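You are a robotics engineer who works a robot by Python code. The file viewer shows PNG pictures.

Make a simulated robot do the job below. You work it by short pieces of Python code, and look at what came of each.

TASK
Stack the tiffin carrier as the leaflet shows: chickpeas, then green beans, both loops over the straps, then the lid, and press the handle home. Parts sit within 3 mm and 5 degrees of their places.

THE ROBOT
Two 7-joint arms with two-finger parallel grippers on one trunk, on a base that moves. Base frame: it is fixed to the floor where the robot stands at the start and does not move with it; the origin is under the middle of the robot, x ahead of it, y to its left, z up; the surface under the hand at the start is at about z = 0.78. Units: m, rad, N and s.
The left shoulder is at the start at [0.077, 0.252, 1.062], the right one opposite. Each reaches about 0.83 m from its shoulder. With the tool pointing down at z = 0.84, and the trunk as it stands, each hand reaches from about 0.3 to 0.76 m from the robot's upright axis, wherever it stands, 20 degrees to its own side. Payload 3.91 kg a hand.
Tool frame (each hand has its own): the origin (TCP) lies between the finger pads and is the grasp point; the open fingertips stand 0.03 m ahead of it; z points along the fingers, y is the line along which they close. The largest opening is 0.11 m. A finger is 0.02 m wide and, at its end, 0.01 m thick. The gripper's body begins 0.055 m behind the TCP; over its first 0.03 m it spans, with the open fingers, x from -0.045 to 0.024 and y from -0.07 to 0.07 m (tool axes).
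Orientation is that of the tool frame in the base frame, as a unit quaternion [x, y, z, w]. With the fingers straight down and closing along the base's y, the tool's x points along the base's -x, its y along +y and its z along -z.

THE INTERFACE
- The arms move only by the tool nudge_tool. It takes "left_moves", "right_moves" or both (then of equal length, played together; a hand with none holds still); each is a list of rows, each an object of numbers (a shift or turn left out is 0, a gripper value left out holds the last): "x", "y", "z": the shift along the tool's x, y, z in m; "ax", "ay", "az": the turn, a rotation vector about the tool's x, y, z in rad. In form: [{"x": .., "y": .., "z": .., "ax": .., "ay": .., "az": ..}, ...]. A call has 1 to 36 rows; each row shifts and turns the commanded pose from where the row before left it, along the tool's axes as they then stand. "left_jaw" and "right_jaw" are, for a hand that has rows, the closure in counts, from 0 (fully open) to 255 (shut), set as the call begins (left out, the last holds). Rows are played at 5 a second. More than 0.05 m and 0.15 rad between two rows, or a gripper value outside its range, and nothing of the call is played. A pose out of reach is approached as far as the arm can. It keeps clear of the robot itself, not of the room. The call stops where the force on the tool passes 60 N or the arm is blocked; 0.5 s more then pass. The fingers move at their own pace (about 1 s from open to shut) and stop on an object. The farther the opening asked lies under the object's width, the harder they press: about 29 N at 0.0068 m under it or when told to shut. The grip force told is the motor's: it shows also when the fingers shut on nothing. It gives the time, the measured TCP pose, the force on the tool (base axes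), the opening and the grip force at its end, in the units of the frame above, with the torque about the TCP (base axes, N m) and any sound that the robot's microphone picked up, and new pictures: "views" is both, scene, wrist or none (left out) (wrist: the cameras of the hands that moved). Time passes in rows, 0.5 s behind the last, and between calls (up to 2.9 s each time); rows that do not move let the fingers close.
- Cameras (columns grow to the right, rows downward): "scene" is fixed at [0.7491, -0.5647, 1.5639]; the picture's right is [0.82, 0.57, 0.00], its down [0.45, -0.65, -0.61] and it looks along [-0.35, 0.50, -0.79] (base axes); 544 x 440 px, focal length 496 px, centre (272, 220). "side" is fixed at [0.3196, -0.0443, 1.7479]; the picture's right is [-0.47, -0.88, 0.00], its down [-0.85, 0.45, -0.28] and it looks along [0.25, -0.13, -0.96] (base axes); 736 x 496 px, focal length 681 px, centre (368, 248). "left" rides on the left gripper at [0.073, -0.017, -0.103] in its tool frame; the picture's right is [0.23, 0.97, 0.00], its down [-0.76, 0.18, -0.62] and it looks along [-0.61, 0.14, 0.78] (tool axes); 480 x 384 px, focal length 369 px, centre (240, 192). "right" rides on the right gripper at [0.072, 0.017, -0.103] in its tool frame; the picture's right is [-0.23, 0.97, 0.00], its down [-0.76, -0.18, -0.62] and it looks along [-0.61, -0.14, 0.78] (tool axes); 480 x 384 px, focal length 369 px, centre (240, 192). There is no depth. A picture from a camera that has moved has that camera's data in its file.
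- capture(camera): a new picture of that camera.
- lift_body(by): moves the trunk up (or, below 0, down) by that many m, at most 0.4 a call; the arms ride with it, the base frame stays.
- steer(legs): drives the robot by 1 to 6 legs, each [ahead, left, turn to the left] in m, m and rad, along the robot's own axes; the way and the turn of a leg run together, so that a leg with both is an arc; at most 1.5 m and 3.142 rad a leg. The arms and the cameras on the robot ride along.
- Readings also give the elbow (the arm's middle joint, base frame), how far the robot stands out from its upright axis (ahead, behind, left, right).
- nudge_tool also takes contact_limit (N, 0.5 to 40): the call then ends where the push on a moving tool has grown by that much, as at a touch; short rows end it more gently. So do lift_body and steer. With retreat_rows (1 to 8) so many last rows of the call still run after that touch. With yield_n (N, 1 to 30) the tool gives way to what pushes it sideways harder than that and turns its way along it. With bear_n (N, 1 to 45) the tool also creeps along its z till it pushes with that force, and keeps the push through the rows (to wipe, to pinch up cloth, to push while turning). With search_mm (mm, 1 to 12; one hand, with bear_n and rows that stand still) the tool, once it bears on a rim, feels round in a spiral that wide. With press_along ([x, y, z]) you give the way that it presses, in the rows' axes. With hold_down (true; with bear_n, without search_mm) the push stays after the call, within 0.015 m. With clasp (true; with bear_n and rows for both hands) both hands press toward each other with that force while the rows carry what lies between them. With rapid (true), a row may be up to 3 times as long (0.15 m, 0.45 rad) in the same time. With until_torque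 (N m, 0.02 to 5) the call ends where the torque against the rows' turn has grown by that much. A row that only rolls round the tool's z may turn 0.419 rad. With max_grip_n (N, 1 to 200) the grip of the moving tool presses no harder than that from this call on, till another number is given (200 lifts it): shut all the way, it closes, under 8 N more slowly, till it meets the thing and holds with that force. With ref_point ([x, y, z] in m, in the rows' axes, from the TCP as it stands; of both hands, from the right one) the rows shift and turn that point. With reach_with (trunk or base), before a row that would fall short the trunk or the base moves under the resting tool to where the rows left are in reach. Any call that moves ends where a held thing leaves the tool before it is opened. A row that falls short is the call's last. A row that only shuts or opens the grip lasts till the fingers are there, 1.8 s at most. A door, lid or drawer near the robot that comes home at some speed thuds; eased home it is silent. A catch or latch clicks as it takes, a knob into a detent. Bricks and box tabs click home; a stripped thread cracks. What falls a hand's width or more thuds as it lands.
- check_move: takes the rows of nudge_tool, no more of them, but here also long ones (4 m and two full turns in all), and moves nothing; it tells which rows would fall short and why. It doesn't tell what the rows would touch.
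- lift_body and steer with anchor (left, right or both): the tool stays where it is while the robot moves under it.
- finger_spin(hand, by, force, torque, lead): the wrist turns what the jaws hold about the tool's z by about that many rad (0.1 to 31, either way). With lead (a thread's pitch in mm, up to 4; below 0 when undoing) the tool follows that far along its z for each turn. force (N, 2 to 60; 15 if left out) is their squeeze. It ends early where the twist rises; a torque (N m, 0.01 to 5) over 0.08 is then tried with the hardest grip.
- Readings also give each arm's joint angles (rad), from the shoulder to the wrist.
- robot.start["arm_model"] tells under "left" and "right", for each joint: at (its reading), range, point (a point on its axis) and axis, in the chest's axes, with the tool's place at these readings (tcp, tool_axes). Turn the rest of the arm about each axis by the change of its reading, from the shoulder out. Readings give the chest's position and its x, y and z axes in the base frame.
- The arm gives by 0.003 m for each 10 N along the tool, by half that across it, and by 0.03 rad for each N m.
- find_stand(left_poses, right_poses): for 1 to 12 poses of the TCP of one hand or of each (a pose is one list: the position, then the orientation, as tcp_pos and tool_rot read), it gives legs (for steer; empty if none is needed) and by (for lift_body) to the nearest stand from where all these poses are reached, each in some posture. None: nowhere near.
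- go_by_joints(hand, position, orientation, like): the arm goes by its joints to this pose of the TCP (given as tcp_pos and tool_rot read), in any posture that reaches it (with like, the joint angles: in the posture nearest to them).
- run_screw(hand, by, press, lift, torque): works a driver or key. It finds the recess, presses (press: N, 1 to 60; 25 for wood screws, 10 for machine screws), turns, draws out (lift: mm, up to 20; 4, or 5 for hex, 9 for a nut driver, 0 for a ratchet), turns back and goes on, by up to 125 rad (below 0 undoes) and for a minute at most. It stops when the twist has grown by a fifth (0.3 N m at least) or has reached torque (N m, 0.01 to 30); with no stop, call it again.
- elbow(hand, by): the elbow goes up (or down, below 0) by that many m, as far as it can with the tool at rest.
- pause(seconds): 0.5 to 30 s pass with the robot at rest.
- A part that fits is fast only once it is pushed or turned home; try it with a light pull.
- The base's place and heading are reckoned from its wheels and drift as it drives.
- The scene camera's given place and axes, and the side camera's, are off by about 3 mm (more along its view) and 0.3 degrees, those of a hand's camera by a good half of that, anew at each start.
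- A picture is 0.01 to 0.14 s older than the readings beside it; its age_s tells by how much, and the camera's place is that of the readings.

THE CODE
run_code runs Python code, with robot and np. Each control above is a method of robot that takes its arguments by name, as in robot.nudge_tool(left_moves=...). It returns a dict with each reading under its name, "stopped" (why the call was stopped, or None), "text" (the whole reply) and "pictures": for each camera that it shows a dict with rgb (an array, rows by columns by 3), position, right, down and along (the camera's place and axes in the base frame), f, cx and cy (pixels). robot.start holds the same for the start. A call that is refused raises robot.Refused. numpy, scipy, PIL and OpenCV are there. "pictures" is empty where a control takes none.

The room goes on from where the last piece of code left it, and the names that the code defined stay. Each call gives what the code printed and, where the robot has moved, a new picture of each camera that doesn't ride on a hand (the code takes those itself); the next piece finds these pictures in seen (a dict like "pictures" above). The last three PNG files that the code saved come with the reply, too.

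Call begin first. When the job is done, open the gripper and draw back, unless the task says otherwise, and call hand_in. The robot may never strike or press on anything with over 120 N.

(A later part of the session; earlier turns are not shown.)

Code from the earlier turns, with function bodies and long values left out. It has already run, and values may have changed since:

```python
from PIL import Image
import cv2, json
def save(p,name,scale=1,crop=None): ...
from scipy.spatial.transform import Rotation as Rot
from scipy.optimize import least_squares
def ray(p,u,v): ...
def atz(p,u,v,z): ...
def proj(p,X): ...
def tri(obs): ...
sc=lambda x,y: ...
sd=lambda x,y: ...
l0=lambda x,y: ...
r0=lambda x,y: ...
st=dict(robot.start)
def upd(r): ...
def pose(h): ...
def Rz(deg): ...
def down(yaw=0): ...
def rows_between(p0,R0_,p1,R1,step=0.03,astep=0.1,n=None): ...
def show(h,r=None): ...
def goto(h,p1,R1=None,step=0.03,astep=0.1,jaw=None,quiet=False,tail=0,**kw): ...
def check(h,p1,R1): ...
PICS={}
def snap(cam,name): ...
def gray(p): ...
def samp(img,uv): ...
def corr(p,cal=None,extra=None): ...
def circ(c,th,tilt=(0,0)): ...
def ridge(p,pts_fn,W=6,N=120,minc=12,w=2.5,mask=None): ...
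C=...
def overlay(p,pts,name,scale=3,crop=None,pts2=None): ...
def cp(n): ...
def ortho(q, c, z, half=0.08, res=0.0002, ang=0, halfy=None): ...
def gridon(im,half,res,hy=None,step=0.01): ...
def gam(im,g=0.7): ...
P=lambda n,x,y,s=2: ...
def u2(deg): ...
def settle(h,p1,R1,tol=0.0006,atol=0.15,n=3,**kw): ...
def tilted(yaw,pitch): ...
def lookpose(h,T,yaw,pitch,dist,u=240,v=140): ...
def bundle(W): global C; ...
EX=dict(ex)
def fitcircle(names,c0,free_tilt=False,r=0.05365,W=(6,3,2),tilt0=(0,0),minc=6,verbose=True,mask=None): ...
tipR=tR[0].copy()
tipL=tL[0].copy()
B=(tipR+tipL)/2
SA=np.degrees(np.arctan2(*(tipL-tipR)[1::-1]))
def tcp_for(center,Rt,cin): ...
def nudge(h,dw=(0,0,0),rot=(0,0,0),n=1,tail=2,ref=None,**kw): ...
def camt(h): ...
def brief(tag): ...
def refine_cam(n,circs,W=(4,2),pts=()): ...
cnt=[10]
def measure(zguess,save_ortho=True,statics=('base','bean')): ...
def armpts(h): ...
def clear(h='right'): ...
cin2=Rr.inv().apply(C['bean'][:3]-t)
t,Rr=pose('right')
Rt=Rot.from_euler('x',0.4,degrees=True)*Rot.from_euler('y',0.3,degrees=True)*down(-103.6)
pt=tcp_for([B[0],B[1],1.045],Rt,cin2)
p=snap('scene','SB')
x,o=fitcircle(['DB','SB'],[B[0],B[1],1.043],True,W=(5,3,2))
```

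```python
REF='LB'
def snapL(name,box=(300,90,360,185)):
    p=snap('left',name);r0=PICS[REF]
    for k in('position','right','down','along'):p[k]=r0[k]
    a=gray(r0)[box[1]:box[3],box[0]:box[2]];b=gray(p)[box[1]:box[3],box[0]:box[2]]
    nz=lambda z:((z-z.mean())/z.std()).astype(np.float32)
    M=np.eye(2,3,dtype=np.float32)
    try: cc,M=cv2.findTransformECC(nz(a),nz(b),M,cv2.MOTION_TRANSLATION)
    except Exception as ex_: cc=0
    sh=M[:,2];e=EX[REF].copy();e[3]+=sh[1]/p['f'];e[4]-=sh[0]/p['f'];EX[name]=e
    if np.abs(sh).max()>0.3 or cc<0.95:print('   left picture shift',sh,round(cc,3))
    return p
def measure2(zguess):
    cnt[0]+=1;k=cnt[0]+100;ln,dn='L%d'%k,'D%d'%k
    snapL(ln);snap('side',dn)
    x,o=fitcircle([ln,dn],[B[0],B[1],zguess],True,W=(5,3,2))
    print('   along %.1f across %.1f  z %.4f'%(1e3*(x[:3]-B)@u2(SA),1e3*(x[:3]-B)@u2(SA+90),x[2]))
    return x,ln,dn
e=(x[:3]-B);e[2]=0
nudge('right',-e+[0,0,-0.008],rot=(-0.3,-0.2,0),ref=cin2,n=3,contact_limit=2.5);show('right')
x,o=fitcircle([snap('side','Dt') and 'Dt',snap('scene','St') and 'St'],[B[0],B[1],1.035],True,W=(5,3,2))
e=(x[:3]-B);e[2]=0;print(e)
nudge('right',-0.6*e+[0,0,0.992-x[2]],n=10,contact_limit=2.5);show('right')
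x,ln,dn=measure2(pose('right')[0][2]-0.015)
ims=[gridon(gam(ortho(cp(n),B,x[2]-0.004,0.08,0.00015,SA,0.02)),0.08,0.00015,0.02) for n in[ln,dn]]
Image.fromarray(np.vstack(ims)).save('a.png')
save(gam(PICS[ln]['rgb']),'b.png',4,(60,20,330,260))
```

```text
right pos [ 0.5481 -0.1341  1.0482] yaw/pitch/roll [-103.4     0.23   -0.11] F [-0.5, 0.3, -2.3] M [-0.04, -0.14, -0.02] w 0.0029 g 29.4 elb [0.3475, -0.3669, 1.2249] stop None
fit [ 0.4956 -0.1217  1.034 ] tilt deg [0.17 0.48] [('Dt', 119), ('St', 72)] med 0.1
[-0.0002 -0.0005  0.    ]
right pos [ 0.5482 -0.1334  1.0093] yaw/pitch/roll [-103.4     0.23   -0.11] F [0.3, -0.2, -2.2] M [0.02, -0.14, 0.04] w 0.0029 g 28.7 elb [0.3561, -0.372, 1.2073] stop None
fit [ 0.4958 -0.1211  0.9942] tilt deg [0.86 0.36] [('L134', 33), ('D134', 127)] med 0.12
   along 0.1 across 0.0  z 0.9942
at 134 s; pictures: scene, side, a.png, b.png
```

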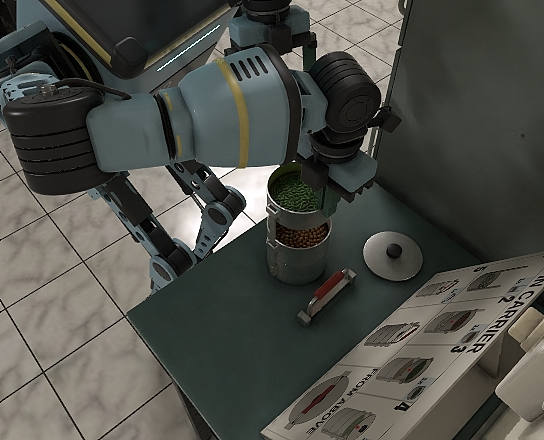

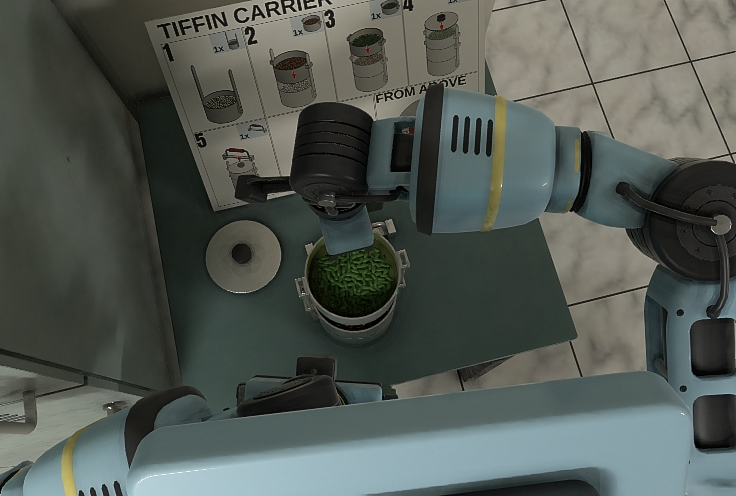

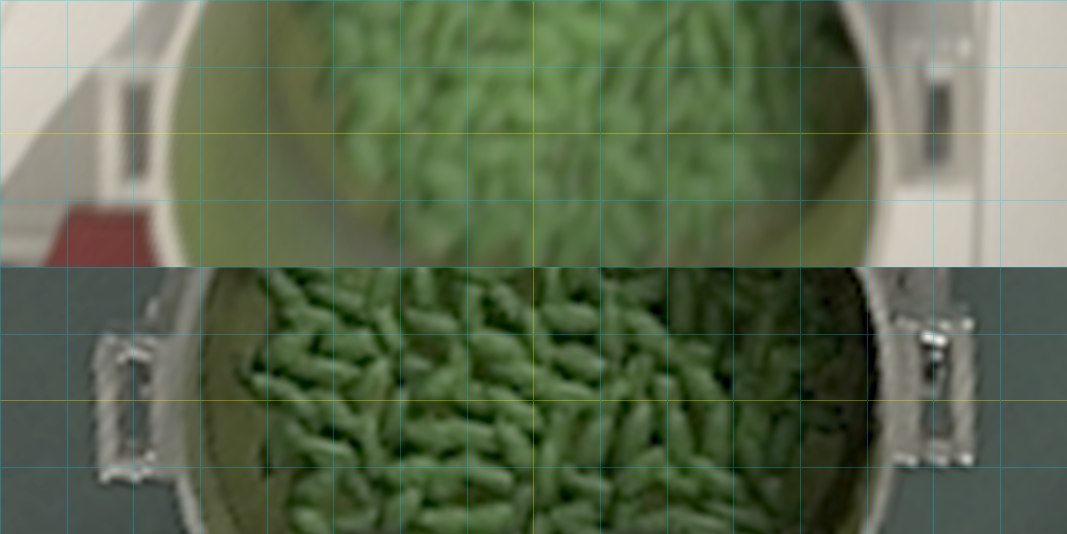

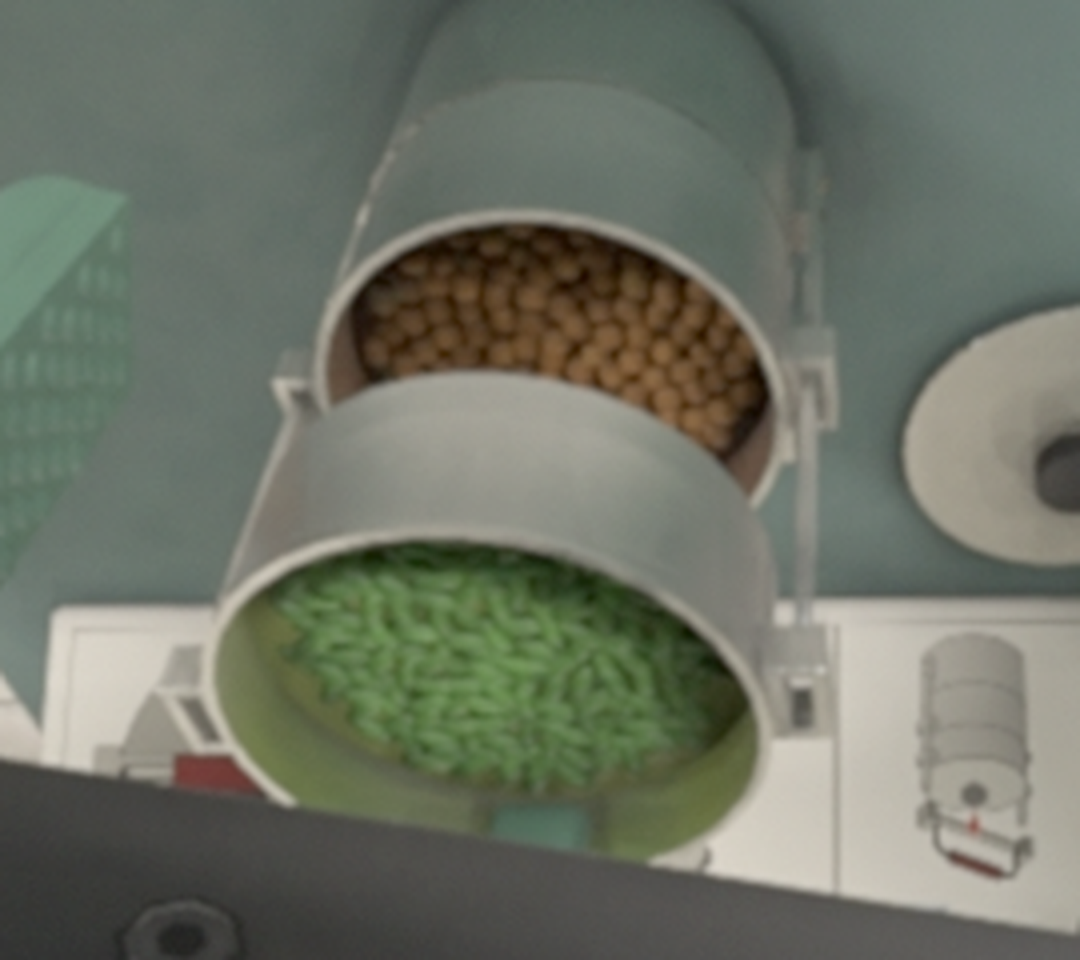

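```python
nudge('right',(0,0,-0.004),rot=(-0.25,0.25,-1.05),ref=cin2,n=3,contact_limit=2.5);show('right')
x,ln,dn=measure2(x[2]-0.004)
ims=[gridon(gam(ortho(cp(n),B,x[2]-0.004,0.08,0.00015,SA,0.02)),0.08,0.00015,0.02) for n in[ln,dn]]
Image.fromarray(np.vstack(ims)).save('a.png')
```

```text
right pos [ 0.5464 -0.1334  1.0046] yaw/pitch/roll [-104.54    0.03   -0.41] F [-0.4, -0.6, -3.4] M [-0.01, -0.09, -0.03] w 0.0029 g 29.3 elb [0.3561, -0.3759, 1.2041] stop None
fit [ 0.4956 -0.1209  0.9893] tilt deg [0.1  0.45] [('L135', 37), ('D135', 131)] med 0.11
   along 0.2 across 0.3  z 0.9893
at 135 s; pictures: scene, side, a.png
```

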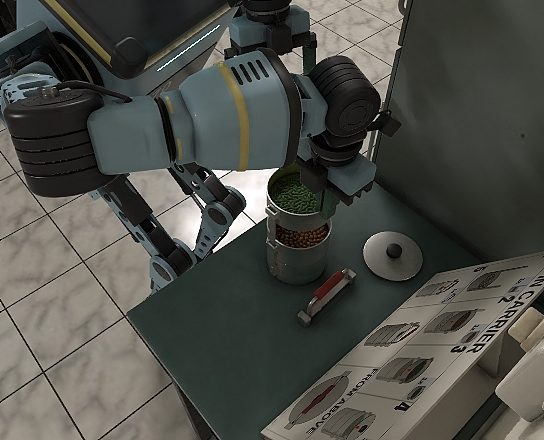

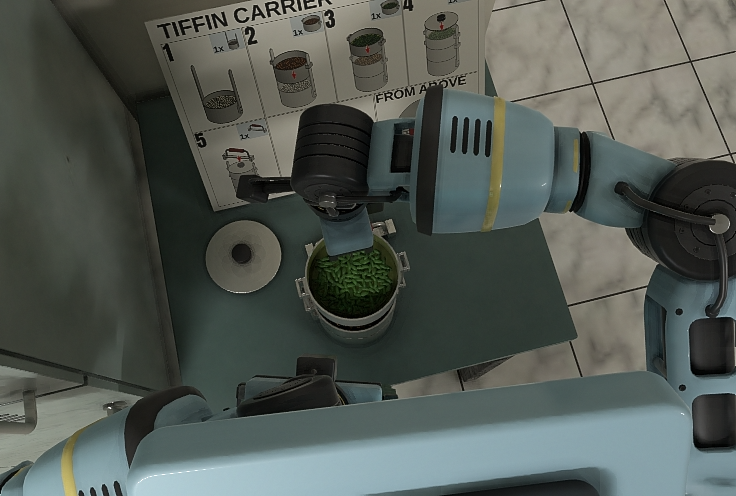

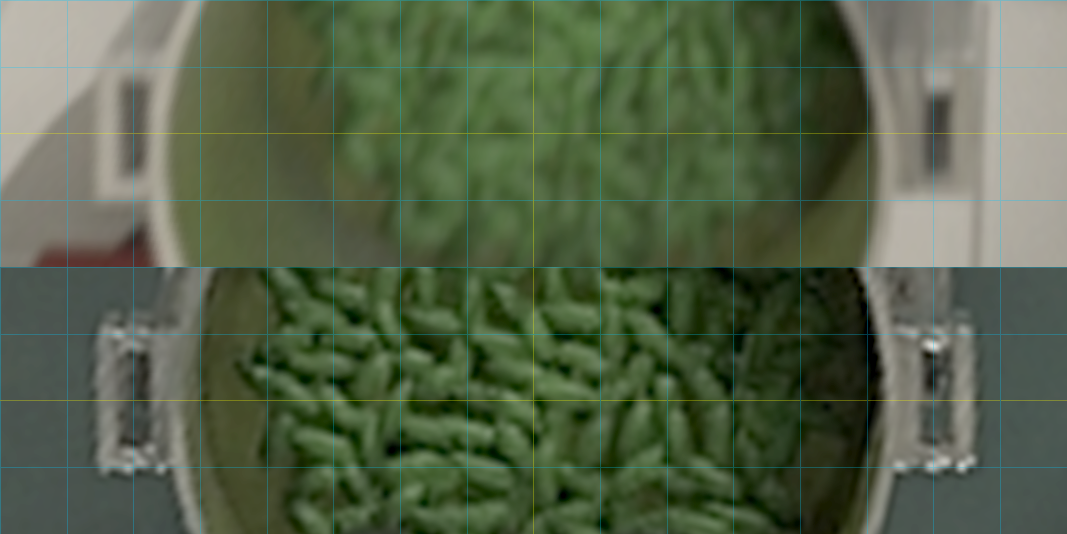

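```python
for i in range(6):
    e=(x[:3]-B);e[2]=0
    nudge('right',-0.6*e+[0,0,-0.004],n=2,contact_limit=2.5);show('right')
    x,ln,dn=measure2(x[2]-0.004)
    if st['stopped'] or np.linalg.norm((x[:3]-B)[:2])>0.0016:break
save(gam(PICS[ln]['rgb']),'b.png',4,(60,20,330,260))
save(gam(PICS[dn]['rgb']),'c.png',6,(270,200,430,350))
```

```text
right pos [ 0.5492 -0.135   1.0001] yaw/pitch/roll [-104.54    0.03   -0.41] F [0.6, -0.3, -2.2] M [-0.01, -0.17, -0.02] w 0.0029 g 28.7 elb [0.3543, -0.3727, 1.2016] stop None
fit [ 0.4961 -0.1211  0.9858] tilt deg [0.54 0.17] [('L136', 44), ('D136', 133)] med 0.11
   along 0.2 across -0.2  z 0.9858
right pos [ 0.5486 -0.1337  0.995 ] yaw/pitch/roll [-104.54    0.03   -0.41] F [-1.1, 0.6, -2.7] M [0.01, -0.16, 0.02] w 0.0029 g 29.1 elb [0.3551, -0.3758, 1.1995] stop None
fit [ 0.4972 -0.1213  0.9799] tilt deg [ 0.97 -1.05] [('L137', 55), ('D137', 130)] med 0.13
   along 0.2 across -1.3  z 0.9799
right pos [ 0.5474 -0.1337  0.9917] yaw/pitch/roll [-104.54    0.03   -0.41] F [0.0, 0.2, -2.1] M [-0.02, -0.11, 0.01] w 0.0029 g 29.6 elb [0.3569, -0.377, 1.199] stop None
fit [ 0.4952 -0.1209  0.9776] tilt deg [0.03 0.23] [('L138', 45), ('D138', 133)] med 0.09
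   along 0.1 across 0.7  z 0.9776
right pos [ 0.5484 -0.1326  0.9886] yaw/pitch/roll [-104.54    0.03   -0.41] F [0.8, 1.3, -2.2] M [-0.04, -0.09, 0.01] w 0.0029 g 29.1 elb [0.356, -0.3755, 1.1952] stop None
fit [ 0.4959 -0.121   0.9734] tilt deg [0.21 0.23] [('L139', 52), ('D139', 136)] med 0.1
   along 0.3 across 0.0  z 0.9734
right pos [ 0.5471 -0.1337  0.9835] yaw/pitch/roll [-104.38    0.03   -0.41] F [-0.1, 0.1, -3.5] M [-0.02, -0.12, 0.0] w 0.0029 g 29.1 elb [0.3595, -0.3725, 1.1938] stop None
fit [ 0.4956 -0.1202  0.9688] tilt deg [-0.04  0.25] [('L140', 47), ('D140', 139)] med 0.1
   along 0.9 across 0.5  z 0.9688
right pos [ 0.5475 -0.1344  0.9797] yaw/pitch/roll [-104.54    0.03   -0.41] F [-0.6, -0.1, -3.5] M [-0.02, -0.11, 0.04] w 0.0029 g 28.8 elb [0.3572, -0.3792, 1.1901] stop None
fit [ 0.4942 -0.1219  0.9647] tilt deg [ 0.21 -0.03] [('L141', 50), ('D141', 138)] med 0.11
   along -1.0 across 1.4  z 0.9647
at 141 s; pictures: scene, side, b.png, c.png
```

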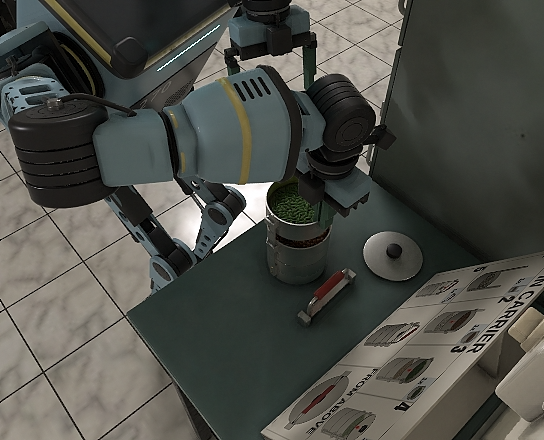

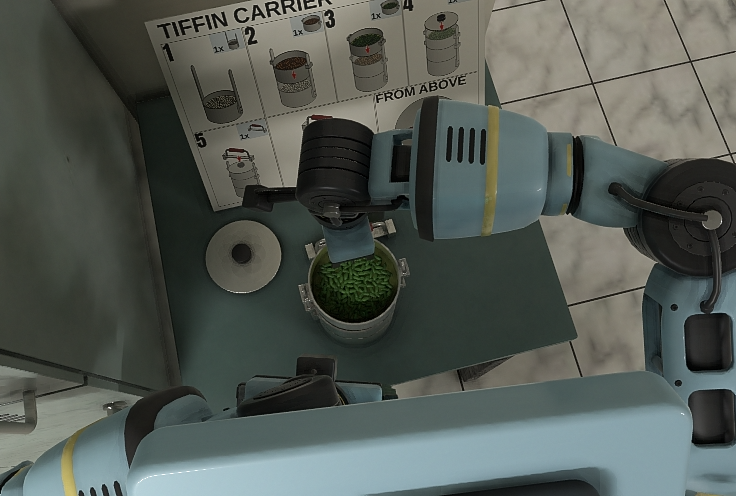

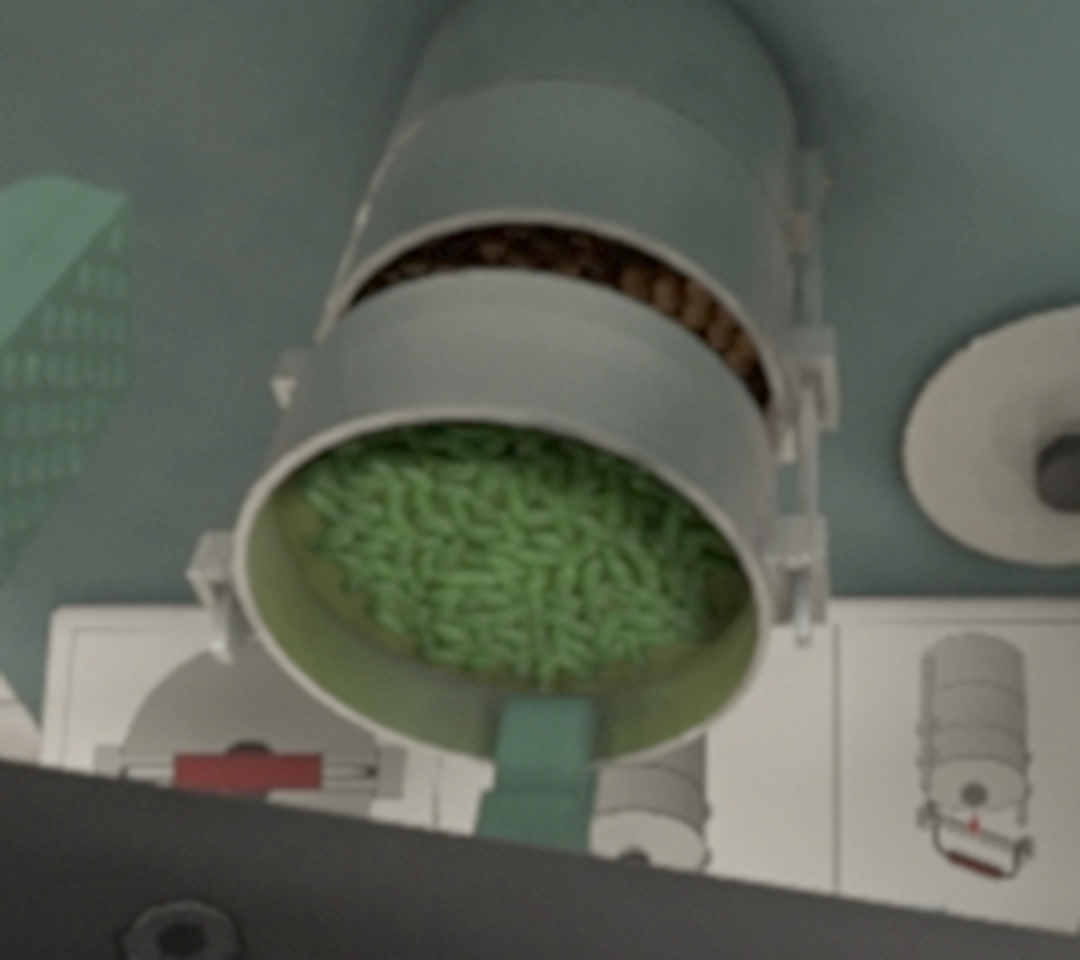

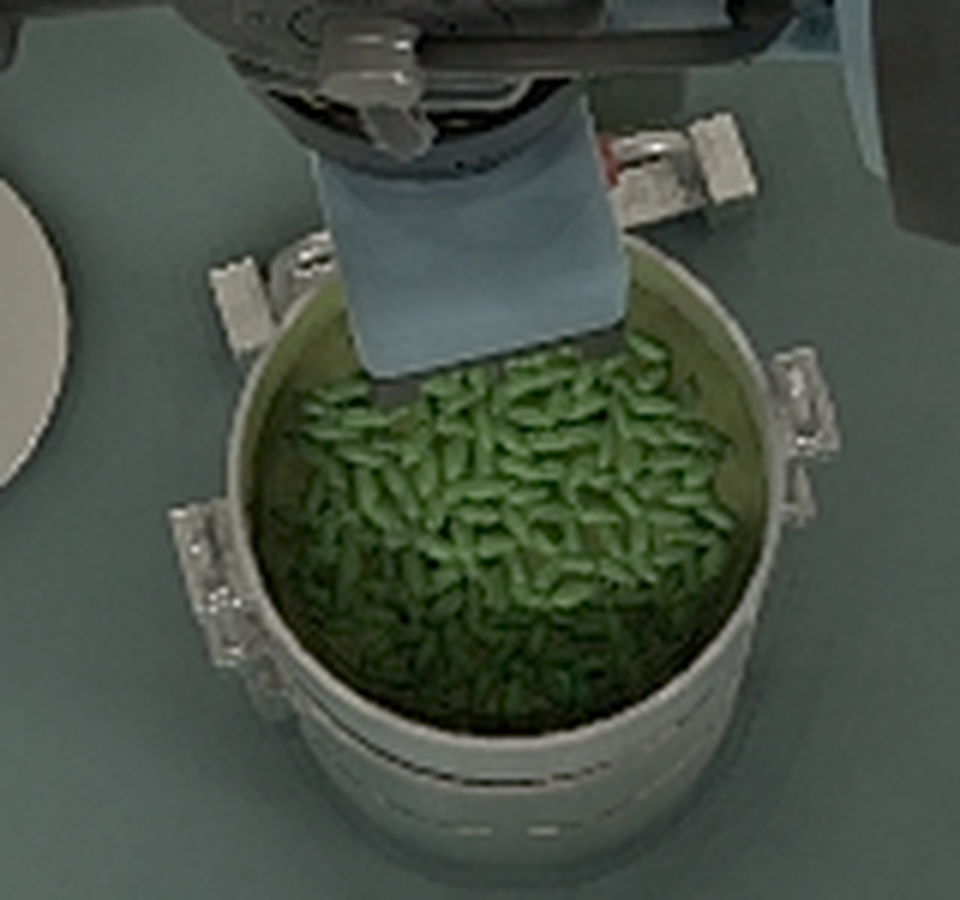

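```python
for i in range(14):
    e=(x[:3]-B);e[2]=0;dz=0.004 if x[2]>0.956 else 0.002
    nudge('right',-0.45*e+[0,0,-dz],n=2,tail=4,contact_limit=6);show('right')
    x,ln,dn=measure2(x[2]-dz)
    if st['stopped'] or st['right_force'][2]>0.5 or np.linalg.norm((x[:3]-B)[:2])>0.0025:break
save(gam(PICS[ln]['rgb']),'b.png',4,(60,0,330,240))
save(gam(PICS[dn]['rgb']),'c.png',6,(270,200,430,350))
```

```text
right pos [ 0.5471 -0.1348  0.9758] yaw/pitch/roll [-104.54    0.03   -0.41] F [-0.6, 0.7, -2.1] M [-0.01, -0.13, 0.01] w 0.0029 g 28.7 elb [0.3571, -0.3771, 1.1887] stop None
fit [ 0.4955 -0.1217  0.9609] tilt deg [ 0.25 -0.08] [('L142', 57), ('D142', 140)] med 0.1
   along -0.5 across 0.2  z 0.9609
right pos [ 0.5481 -0.134   0.9704] yaw/pitch/roll [-104.7    -0.13   -0.39] F [-0.2, 0.0, -2.5] M [-0.03, -0.15, -0.03] w 0.0029 g 29.2 elb [0.3621, -0.3767, 1.1848] stop None
fit [ 0.4963 -0.1224  0.9559] tilt deg [ 0.11 -0.39] [('L143', 62), ('D143', 143)] med 0.11
   along -1.0 across -0.7  z 0.9559
right pos [ 0.5481 -0.134   0.9704] yaw/pitch/roll [-104.7    -0.13   -0.39] F [0.2, 1.0, -2.5] M [-0.02, -0.13, 0.02] w 0.0029 g 28.8 elb [0.3621, -0.3767, 1.1848] stop None
fit [ 0.4963 -0.1224  0.9559] tilt deg [ 0.15 -0.37] [('L144', 66), ('D144', 143)] med 0.11
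   along -1.0 across -0.7  z 0.9559
right pos [ 0.5469 -0.1338  0.9671] yaw/pitch/roll [-104.7    -0.13   -0.39] F [0.5, -0.6, -2.6] M [-0.03, -0.13, 0.02] w 0.0029 g 28.5 elb [0.3598, -0.3767, 1.1883] stop None
fit [ 0.4962 -0.1217  0.9532] tilt deg [ 0.07 -0.41] [('L145', 64), ('D145', 141)] med 0.12
   along -0.4 across -0.5  z 0.9532
right pos [ 0.5471 -0.1356  0.9666] yaw/pitch/roll [-104.7    -0.13   -0.39] F [0.5, -0.2, -2.2] M [-0.01, -0.14, -0.01] w 0.0029 g 29.1 elb [0.3615, -0.378, 1.1872] stop None
fit [ 0.4955 -0.1215  0.9509] tilt deg [ 0.04 -0.23] [('L146', 58), ('D146', 143)] med 0.11
   along -0.4 across 0.3  z 0.9509
right pos [ 0.5491 -0.1332  0.9634] yaw/pitch/roll [-104.54   -0.15   -0.55] F [0.2, 0.6, -3.5] M [0.0, -0.11, -0.02] w 0.0029 g 29.3 elb [0.3607, -0.3765, 1.1857] stop None
fit [ 0.4971 -0.1213  0.9486] tilt deg [ 0.04 -0.15] [('L147', 55), ('D147', 145)] med 0.09
   along 0.2 across -1.2  z 0.9486
right pos [ 0.5472 -0.1325  0.9617] yaw/pitch/roll [-104.54   -0.15   -0.55] F [-0.5, 0.5, -1.6] M [-0.08, -0.1, -0.02] w 0.0029 g 29.5 elb [0.3636, -0.3776, 1.1819] stop None
fit [ 0.4957 -0.1203  0.9466] tilt deg [-0.07 -0.02] [('L148', 57), ('D148', 145)] med 0.11
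   along 0.9 across 0.3  z 0.9466
right pos [ 0.5477 -0.1328  0.9578] yaw/pitch/roll [-104.7    -0.13   -0.39] F [-0.3, -0.4, -2.9] M [-0.05, -0.1, -0.01] w 0.0029 g 29.4 elb [0.3617, -0.3772, 1.1837] stop None
fit [ 0.4957 -0.1206  0.9445] tilt deg [-0.06  0.01] [('L149', 62), ('D149', 146)] med 0.11
   along 0.6 across 0.3  z 0.9445
right pos [ 0.5468 -0.1321  0.9568] yaw/pitch/roll [-104.7    -0.13   -0.39] F [0.3, 0.3, -3.2] M [-0.01, -0.16, 0.02] w 0.0029 g 28.5 elb [0.3617, -0.3772, 1.1837] stop None
fit [ 0.4951 -0.1205  0.943 ] tilt deg [ 0.   -0.05] [('L150', 66), ('D150', 147)] med 0.12
   along 0.5 across 0.9  z 0.9430
right pos [ 0.5466 -0.1344  0.9572] yaw/pitch/roll [-104.54   -0.06   -0.48] F [0.5, 0.1, -1.4] M [0.0, -0.13, 0.03] w 0.0029 g 29.1 elb [0.3632, -0.3779, 1.1815] stop None
fit [ 0.4954 -0.1206  0.9423] tilt deg [-0.03  0.07] [('L151', 66), ('D151', 147)] med 0.1
   along 0.5 across 0.5  z 0.9423
right pos [ 0.5469 -0.1347  0.9571] yaw/pitch/roll [-104.54   -0.06   -0.48] F [-1.8, 1.0, 3.7] M [0.05, -0.06, 0.0] w 0.0029 g 29.1 elb [0.362, -0.3777, 1.1851] stop None
fit [ 0.4959 -0.1208  0.9424] tilt deg [-0.08 -0.02] [('L152', 78), ('D152', 147)] med 0.1
   along 0.4 across 0.1  z 0.9424
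at 156 s; pictures: scene, side, b.png, c.png
```

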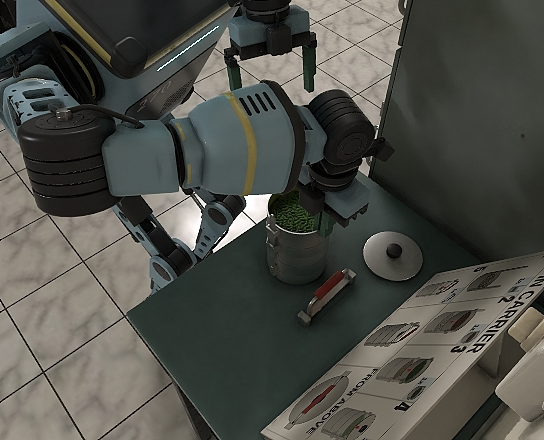

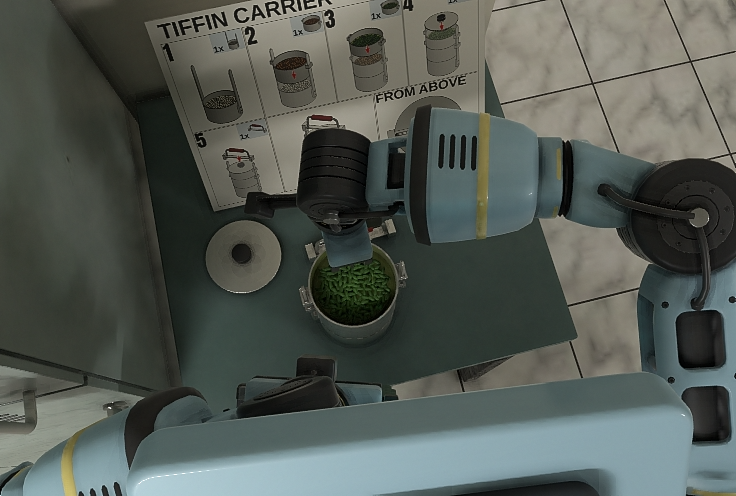

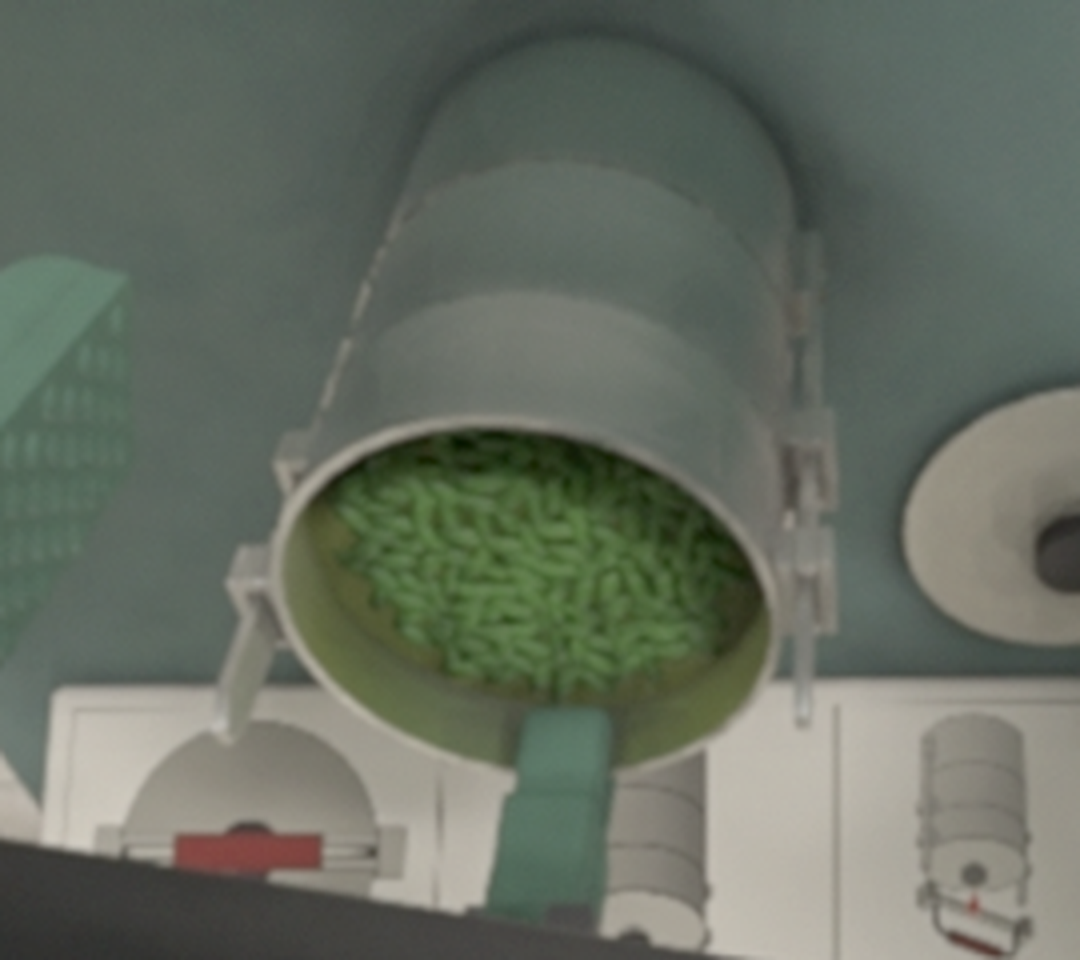

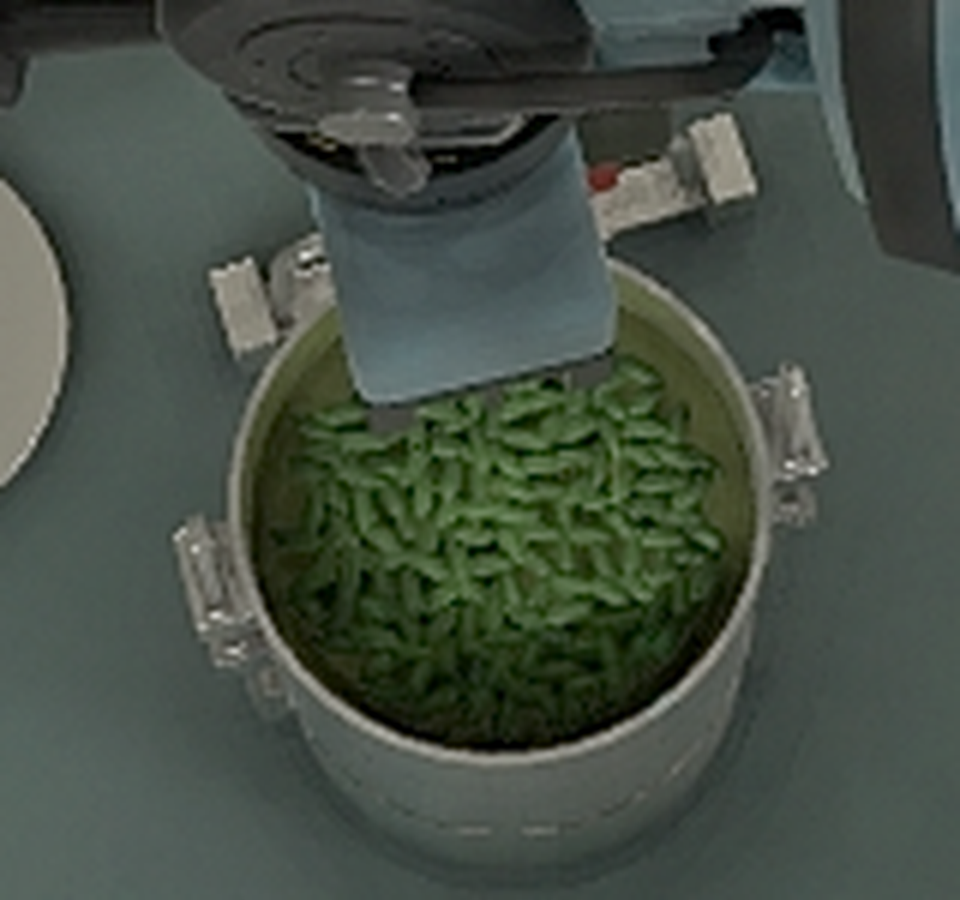

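```python
nudge('right',(0.0006,0,0.0012),tail=2);show('right')
upd(robot.nudge_tool(right_moves=[{'x':0}]*5,right_jaw=215));show('right')
nudge('right',(0,0,0.03),n=6,contact_limit=4);show('right')
nudge('right',(0,0,0.06),n=4);show('right')
x,ln,dn=measure2(0.9424)
C['bean2']=np.array([*x[:3],0.05365]);LBEAN=ln
# step-edge fit for the lid
def edge(p,q,pts_fn,W=5,N=150,minc=10,sign=1,mask=None):
    th=np.linspace(0,2*np.pi,N,endpoint=False)
    uv=proj(q,pts_fn(th));t=proj(q,pts_fn(th+0.01))-uv;t/=np.linalg.norm(t,axis=1)[:,None];n=np.stack([t[:,1],-t[:,0]],1)
    n*=np.sign(((uv-uv.mean(0))*n).sum(1))[:,None]
    g=gray(p);H,Wd=g.shape;out=[];s=np.arange(-W,W+0.01,0.1)
    for i in range(N):
        if not(3<uv[i,0]<Wd-3 and 3<uv[i,1]<H-3):continue
        if p['cam']=='right' and uv[i,1]>288-uv[i,0]*0.155:continue
        if p['cam']=='left' and uv[i,1]>195+uv[i,0]*0.155:continue
        if mask is not None and not mask(uv[i],th[i]):continue
        P=uv[i]+s[:,None]*n[i];f=lambda P:(samp(g,P)+samp(g,P+t[i])+samp(g,P-t[i]))/3
        d=f(P-n[i])-f(P+n[i]);d=abs(d) if sign==0 else d*sign;k=np.argmax(d)
        if k in(0,len(s)-1) or d[k]<minc:continue
        out.append((th[i],*P[k],*n[i]))
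    return np.array(out)
def fitedge(names,c0,W=(6,3,2),sign=1,free=(1,1,1,1,0,0),tilt0=(0,0),minc=8,mask=None):
    x0=np.array([*c0,*tilt0],float);x=x0.copy();f=lambda x,th:circ(x[:4],th,x[4:6]);fr=np.array(free,bool)
    qs={n:cp(n) for n in names}
    for w in W:
        obs=[(n,edge(PICS[n],qs[n],lambda th:f(x,th),W=w,sign=sign,minc=minc,mask=mask)) for n in names];obs=[(n,o) for n,o in obs if len(o)>4]
        def res(y):
            xx=x0.copy();xx[fr]=y
            return np.concatenate([((proj(qs[n],f(xx,o[:,0]))-o[:,1:3])*o[:,3:5]).sum(1) for n,o in obs])
        s=least_squares(res,x[fr],loss='cauchy',f_scale=0.4,x_scale=np.array([.001]*4+[.01]*2)[fr]);x[fr]=s.x
    print('edge fit',x[:4],np.degrees(x[4:]).round(2),[(n,len(o)) for n,o in obs],np.median(abs(s.fun)).round(2));return x,obs
lid,o=fitedge(['L0','L1','L2','L3','side0','scene0','R18','LB'],[0.641,-0.011,0.787,0.055])
print(tri([P('L0',292,355),P('L1',850,97),P('L2',688,256),P('L3',664,265),(cp('side0'),725/3,60+581/3)]))
ims=[]
for n,sc_ in(('L1',8),('L2',8),('LB',8),('scene0',12)):
    c=proj(cp(n),[lid[0],lid[1],0.80])[0];h=240/sc_
    ims.append(overlay(dict(rgb=gam(PICS[n]['rgb'],0.5)),proj(cp(n),np.array([[lid[0],lid[1],z] for z in(0.79,0.80,0.81)])),None,sc_,(int(c[0]-h),int(c[1]-h),int(c[0]-h)+int(2*h),int(c[1]-h)+int(2*h))))
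Image.fromarray(np.vstack([np.hstack(ims[:2]),np.hstack(ims[2:])])).save('a.png')
```

```text
right pos [ 0.5494 -0.1345  0.9559] yaw/pitch/roll [-104.54   -0.06   -0.48] F [-1.4, 1.1, 1.4] M [0.03, -0.05, 0.01] w 0.0029 g 29.2 elb [0.362, -0.3777, 1.1851] stop None
right pos [ 0.5496 -0.1348  0.956 ] yaw/pitch/roll [-104.7    -0.15   -0.55] F [0.8, 0.0, 0.0] M [0.02, 0.01, 0.03] w 0.0184 g 0.0 elb [0.362, -0.3777, 1.1851] stop None
right pos [ 0.5464 -0.1341  0.9838] yaw/pitch/roll [-104.7    -0.15   -0.55] F [0.2, -0.3, 0.5] M [-0.04, -0.03, 0.03] w 0.0184 g 0.1 elb [0.3588, -0.3797, 1.1925] stop None
right pos [ 0.5474 -0.134   1.0454] yaw/pitch/roll [-104.7    -0.15   -0.55] F [-0.2, -0.2, -0.7] M [0.01, 0.01, -0.01] w 0.0184 g 0.1 elb [0.3518, -0.3684, 1.2163] stop None
fit [ 0.4963 -0.1216  0.9422] tilt deg [-0.07  0.12] [('L153', 76), ('D153', 155)] med 0.11
   along -0.2 across -0.5  z 0.9422
edge fit [ 0.6395 -0.0124  0.7894  0.0552] [0. 0.] [('L0', 150), ('L1', 96), ('L2', 138), ('L3', 150), ('side0', 150), ('scene0', 150), ('R18', 58), ('LB', 150)] 0.2
(array([ 0.6394, -0.0124,  0.8027]), [array([ 0.6, -0.1]), array([-0.4,  0.7]), array([ 0.3, -0.2]), array([-0.2,  0.1]), array([ 0.1, -0.1])])
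at 162 s; pictures: scene, side, a.png
```

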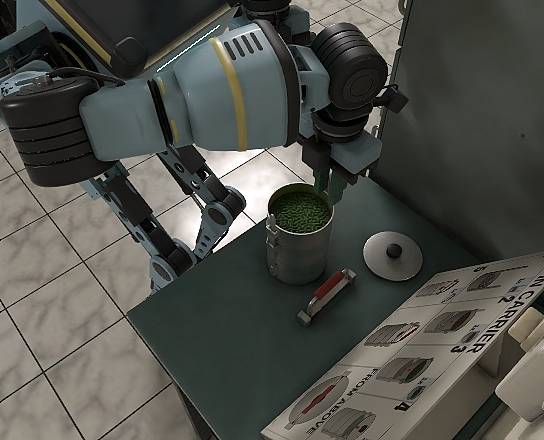

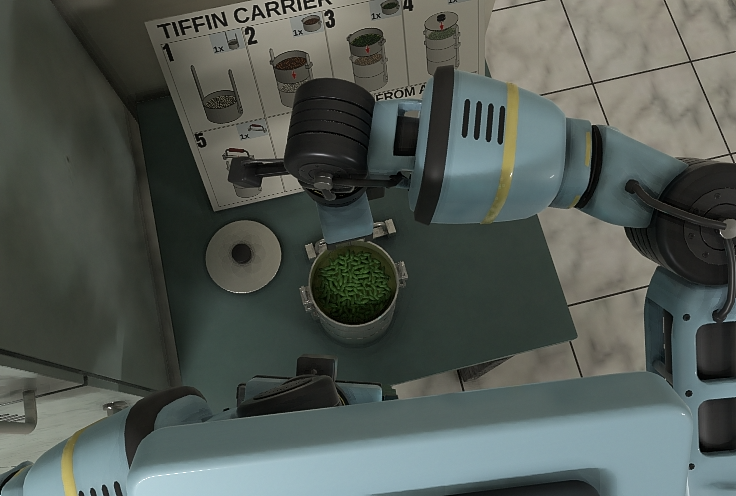

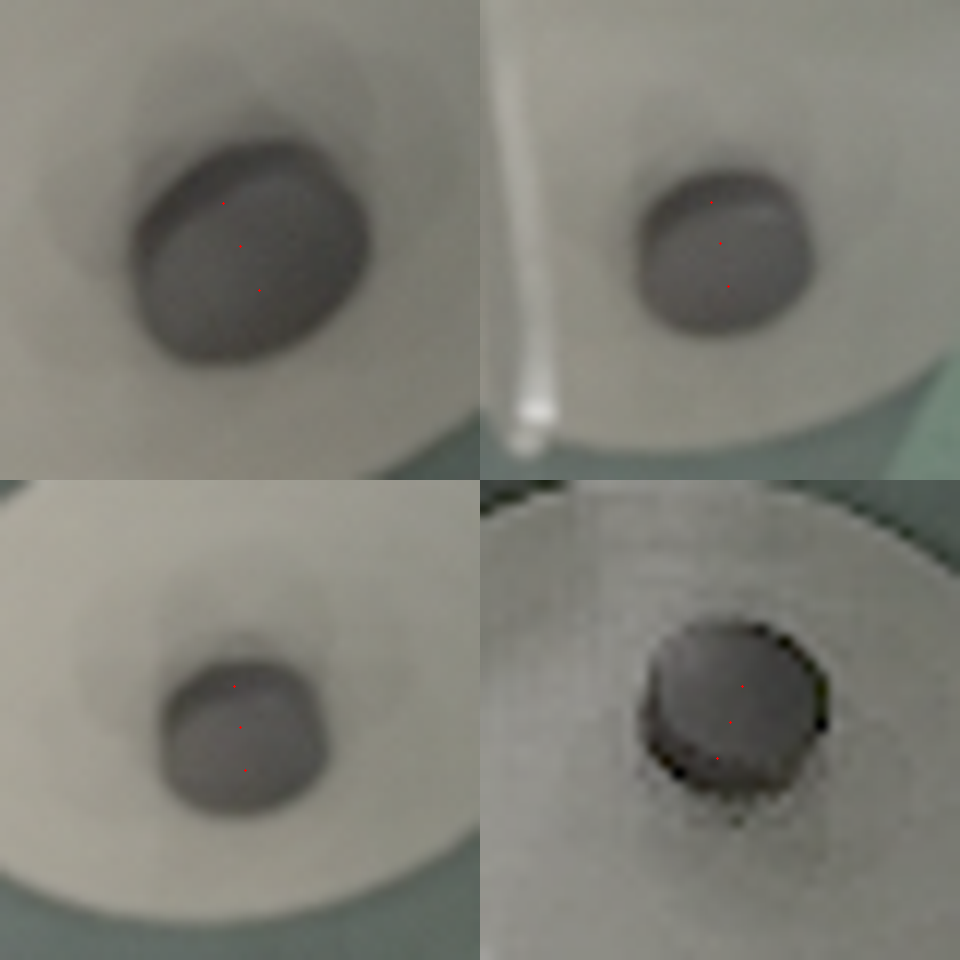

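```python
goto('left',[0.385,0.03,1.04],tilted(-30,8),step=0.025)
goto('left',[0.35,0.17,1.02],down(-20),step=0.025)
check('right',[lid[0],lid[1],1.0],down(-120))
goto('right',[0.58,-0.07,1.04],down(-120),step=0.02,jaw=140)
goto('right',[lid[0],lid[1],0.98],down(-120),step=0.02);clear()
goto('right',[lid[0],lid[1],0.90],down(-120),step=0.015,tail=2);clear()
r=upd(robot.elbow(hand='right',by=0.05));show('right');clear()
check('right',[lid[0],lid[1],0.824],down(-120))
p=snap('right','R22');save(gam(p['rgb']),'a.png',2)
xl,o=fitedge(['R22'],lid[:4],free=(1,1,0,0,0,0))
t,Rr=pose('right');print('in tool',Rr.inv().apply(xl[:3]-t))
```

```text
left pos [0.3883 0.0295 1.0414] yaw/pitch/roll [-30.11  -8.07   0.03] F [-0.4, 1.3, 1.0] M [0.03, 0.03, -0.02] w 0.11 g 0.0 elb [0.3823, 0.3405, 1.1516] stop None
left pos [0.3462 0.1728 1.0222] yaw/pitch/roll [-19.92  -0.02  -0.11] F [-0.2, -0.4, -1.2] M [0.01, 0.0, 0.01] w 0.11 g 0.0 elb [0.3233, 0.4663, 1.1272] stop None
every row is in reach
right pos [ 0.582  -0.0702  1.039 ] yaw/pitch/roll [-120.1     0.11   -0.2 ] F [0.4, -0.1, -0.9] M [0.02, 0.03, 0.05] w 0.0499 g 0.1 elb [0.3737, -0.2971, 1.211] stop None
right pos [ 0.6372 -0.0121  0.9795] yaw/pitch/roll [-120.     -0.11    0.2 ] F [-0.3, -0.1, 0.9] M [0.0, 0.0, -0.01] w 0.0499 g 0.0 elb [0.394, -0.2013, 1.1558] stop None
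  axis-to-tips [0.201 0.195] slope -0.3 wrist [ 0.6372 -0.0119  1.1684] j [2.436, -0.065, -1.897, 0.735, -1.115, 1.578, -0.297]
right pos [ 0.6428 -0.0133  0.9008] yaw/pitch/roll [-120.     -0.17    0.3 ] F [0.2, -0.4, 0.0] M [0.0, 0.0, 0.01] w 0.0499 g 0.0 elb [0.4043, -0.2085, 1.1186] stop None
  axis-to-tips [0.143 0.144] slope 6.9 wrist [ 0.6413 -0.0118  1.0901] j [2.32, -0.051, -1.934, 0.785, -1.176, 1.45, -0.271]
right pos [ 0.643  -0.0128  0.9011] yaw/pitch/roll [-120.     -0.17    0.3 ] F [0.2, 0.8, 0.5] M [0.0, 0.01, -0.01] w 0.0499 g 0.0 elb [0.3929, -0.1791, 1.1517] stop None
  axis-to-tips [0.155 0.179] slope 15.8 wrist [ 0.6412 -0.0115  1.0908] j [2.484, -0.155, -2.391, 0.785, -0.681, 1.293, -0.393]
every row is in reach
edge fit [ 0.6415 -0.0124  0.7894  0.0552] [0. 0.] [('R22', 99)] 0.19
in tool [-0.0001 -0.0021  0.1117]
at 170 s; pictures: scene, side, a.png
```

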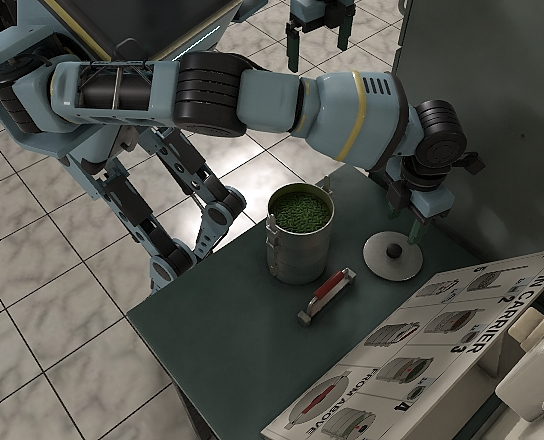

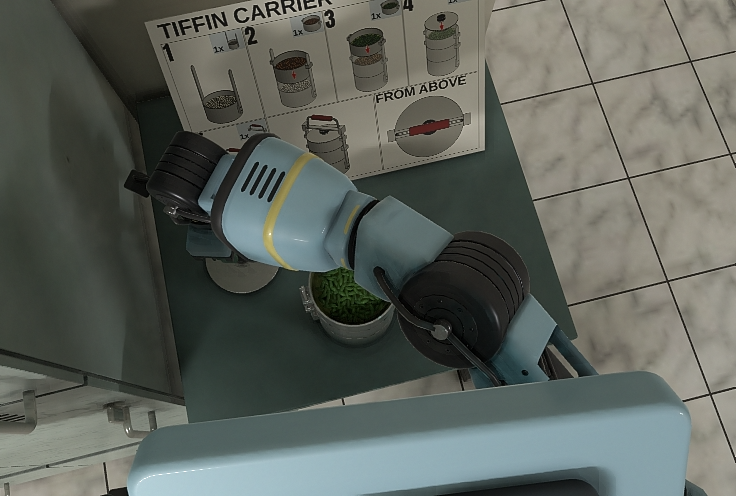

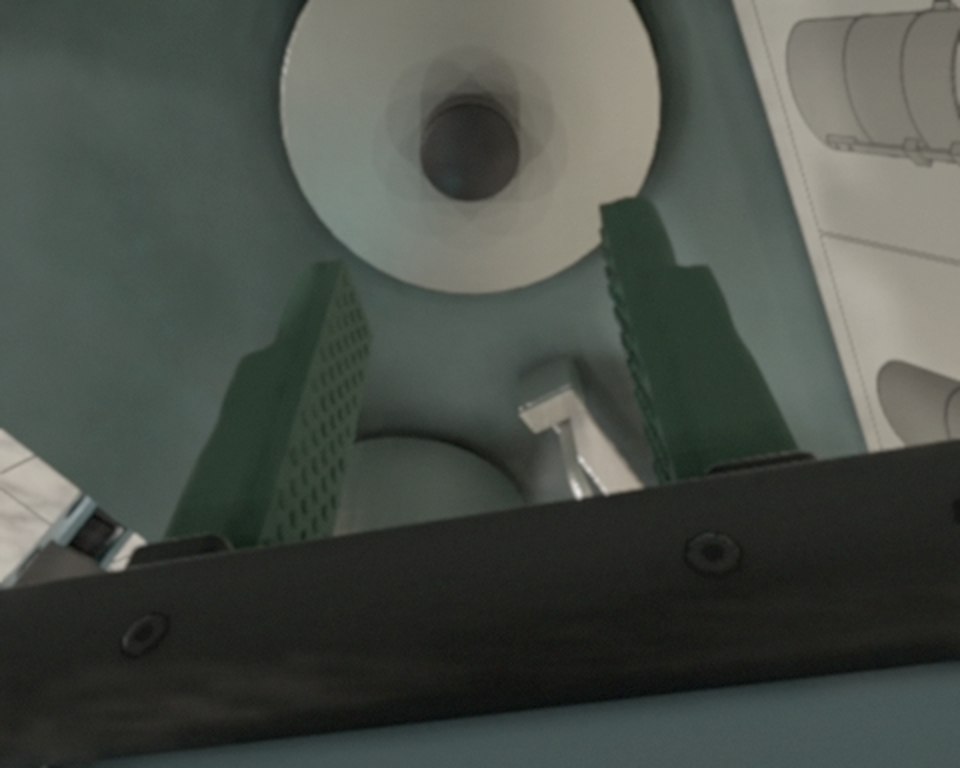

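```python
goto('right',[0.6405,-0.0122,0.865],down(-120),step=0.01,tail=1);clear()
r=upd(robot.elbow(hand='right',by=0.03));show('right');o=clear()
if min(o)>0.12:
    goto('right',[0.6405,-0.0122,0.842],down(-120),step=0.006,tail=2,contact_limit=3);clear()
p=snap('right','R23');save(gam(p['rgb']),'a.png',2)
xl,o=fitedge(['R23'],lid[:4],free=(1,1,1,0,0,0))
t,Rr=pose('right');print('in tool',Rr.inv().apply(xl[:3]-t),camt('right'))
```

```text
right pos [ 0.6395 -0.0105  0.8629] yaw/pitch/roll [-120.      0.06   -0.1 ] F [0.2, -0.5, 0.4] M [0.01, 0.05, 0.0] w 0.0499 g 0.0 elb [0.3975, -0.1875, 1.1342] stop None
  axis-to-tips [0.127 0.152] slope 18.5 wrist [ 0.6404 -0.0119  1.0542] j [2.374, -0.138, -2.332, 0.785, -0.794, 1.248, -0.358]
right pos [ 0.6408 -0.0107  0.8643] yaw/pitch/roll [-120.      0.26    0.02] F [0.4, 0.3, 0.0] M [0.01, 0.01, 0.0] w 0.0499 g 0.0 elb [0.3937, -0.1779, 1.1413] stop None
  axis-to-tips [0.129 0.159] slope 20.2 wrist [ 0.6398 -0.0122  1.0547] j [2.423, -0.169, -2.443, 0.794, -0.66, 1.216, -0.396]
right pos [ 0.6387 -0.0134  0.8434] yaw/pitch/roll [-120.      0.06   -0.1 ] F [0.2, -0.8, -0.9] M [0.0, 0.01, 0.0] w 0.0499 g 0.1 elb [0.4003, -0.1899, 1.1209] stop None
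  axis-to-tips [0.113 0.14 ] slope 20.8 wrist [ 0.6379 -0.015   1.0343] j [2.389, -0.129, -2.361, 0.829, -0.777, 1.208, -0.349]
edge fit [ 0.6411 -0.0118  0.7887  0.0552] [0. 0.] [('R23', 92)] 0.1
in tool [0.0025 0.0014 0.0547] (array([ 0.6389, -0.0133,  0.8439]), array([-119.94,    0.15,   -0.13]))
at 174 s; pictures: scene, side, a.png
```

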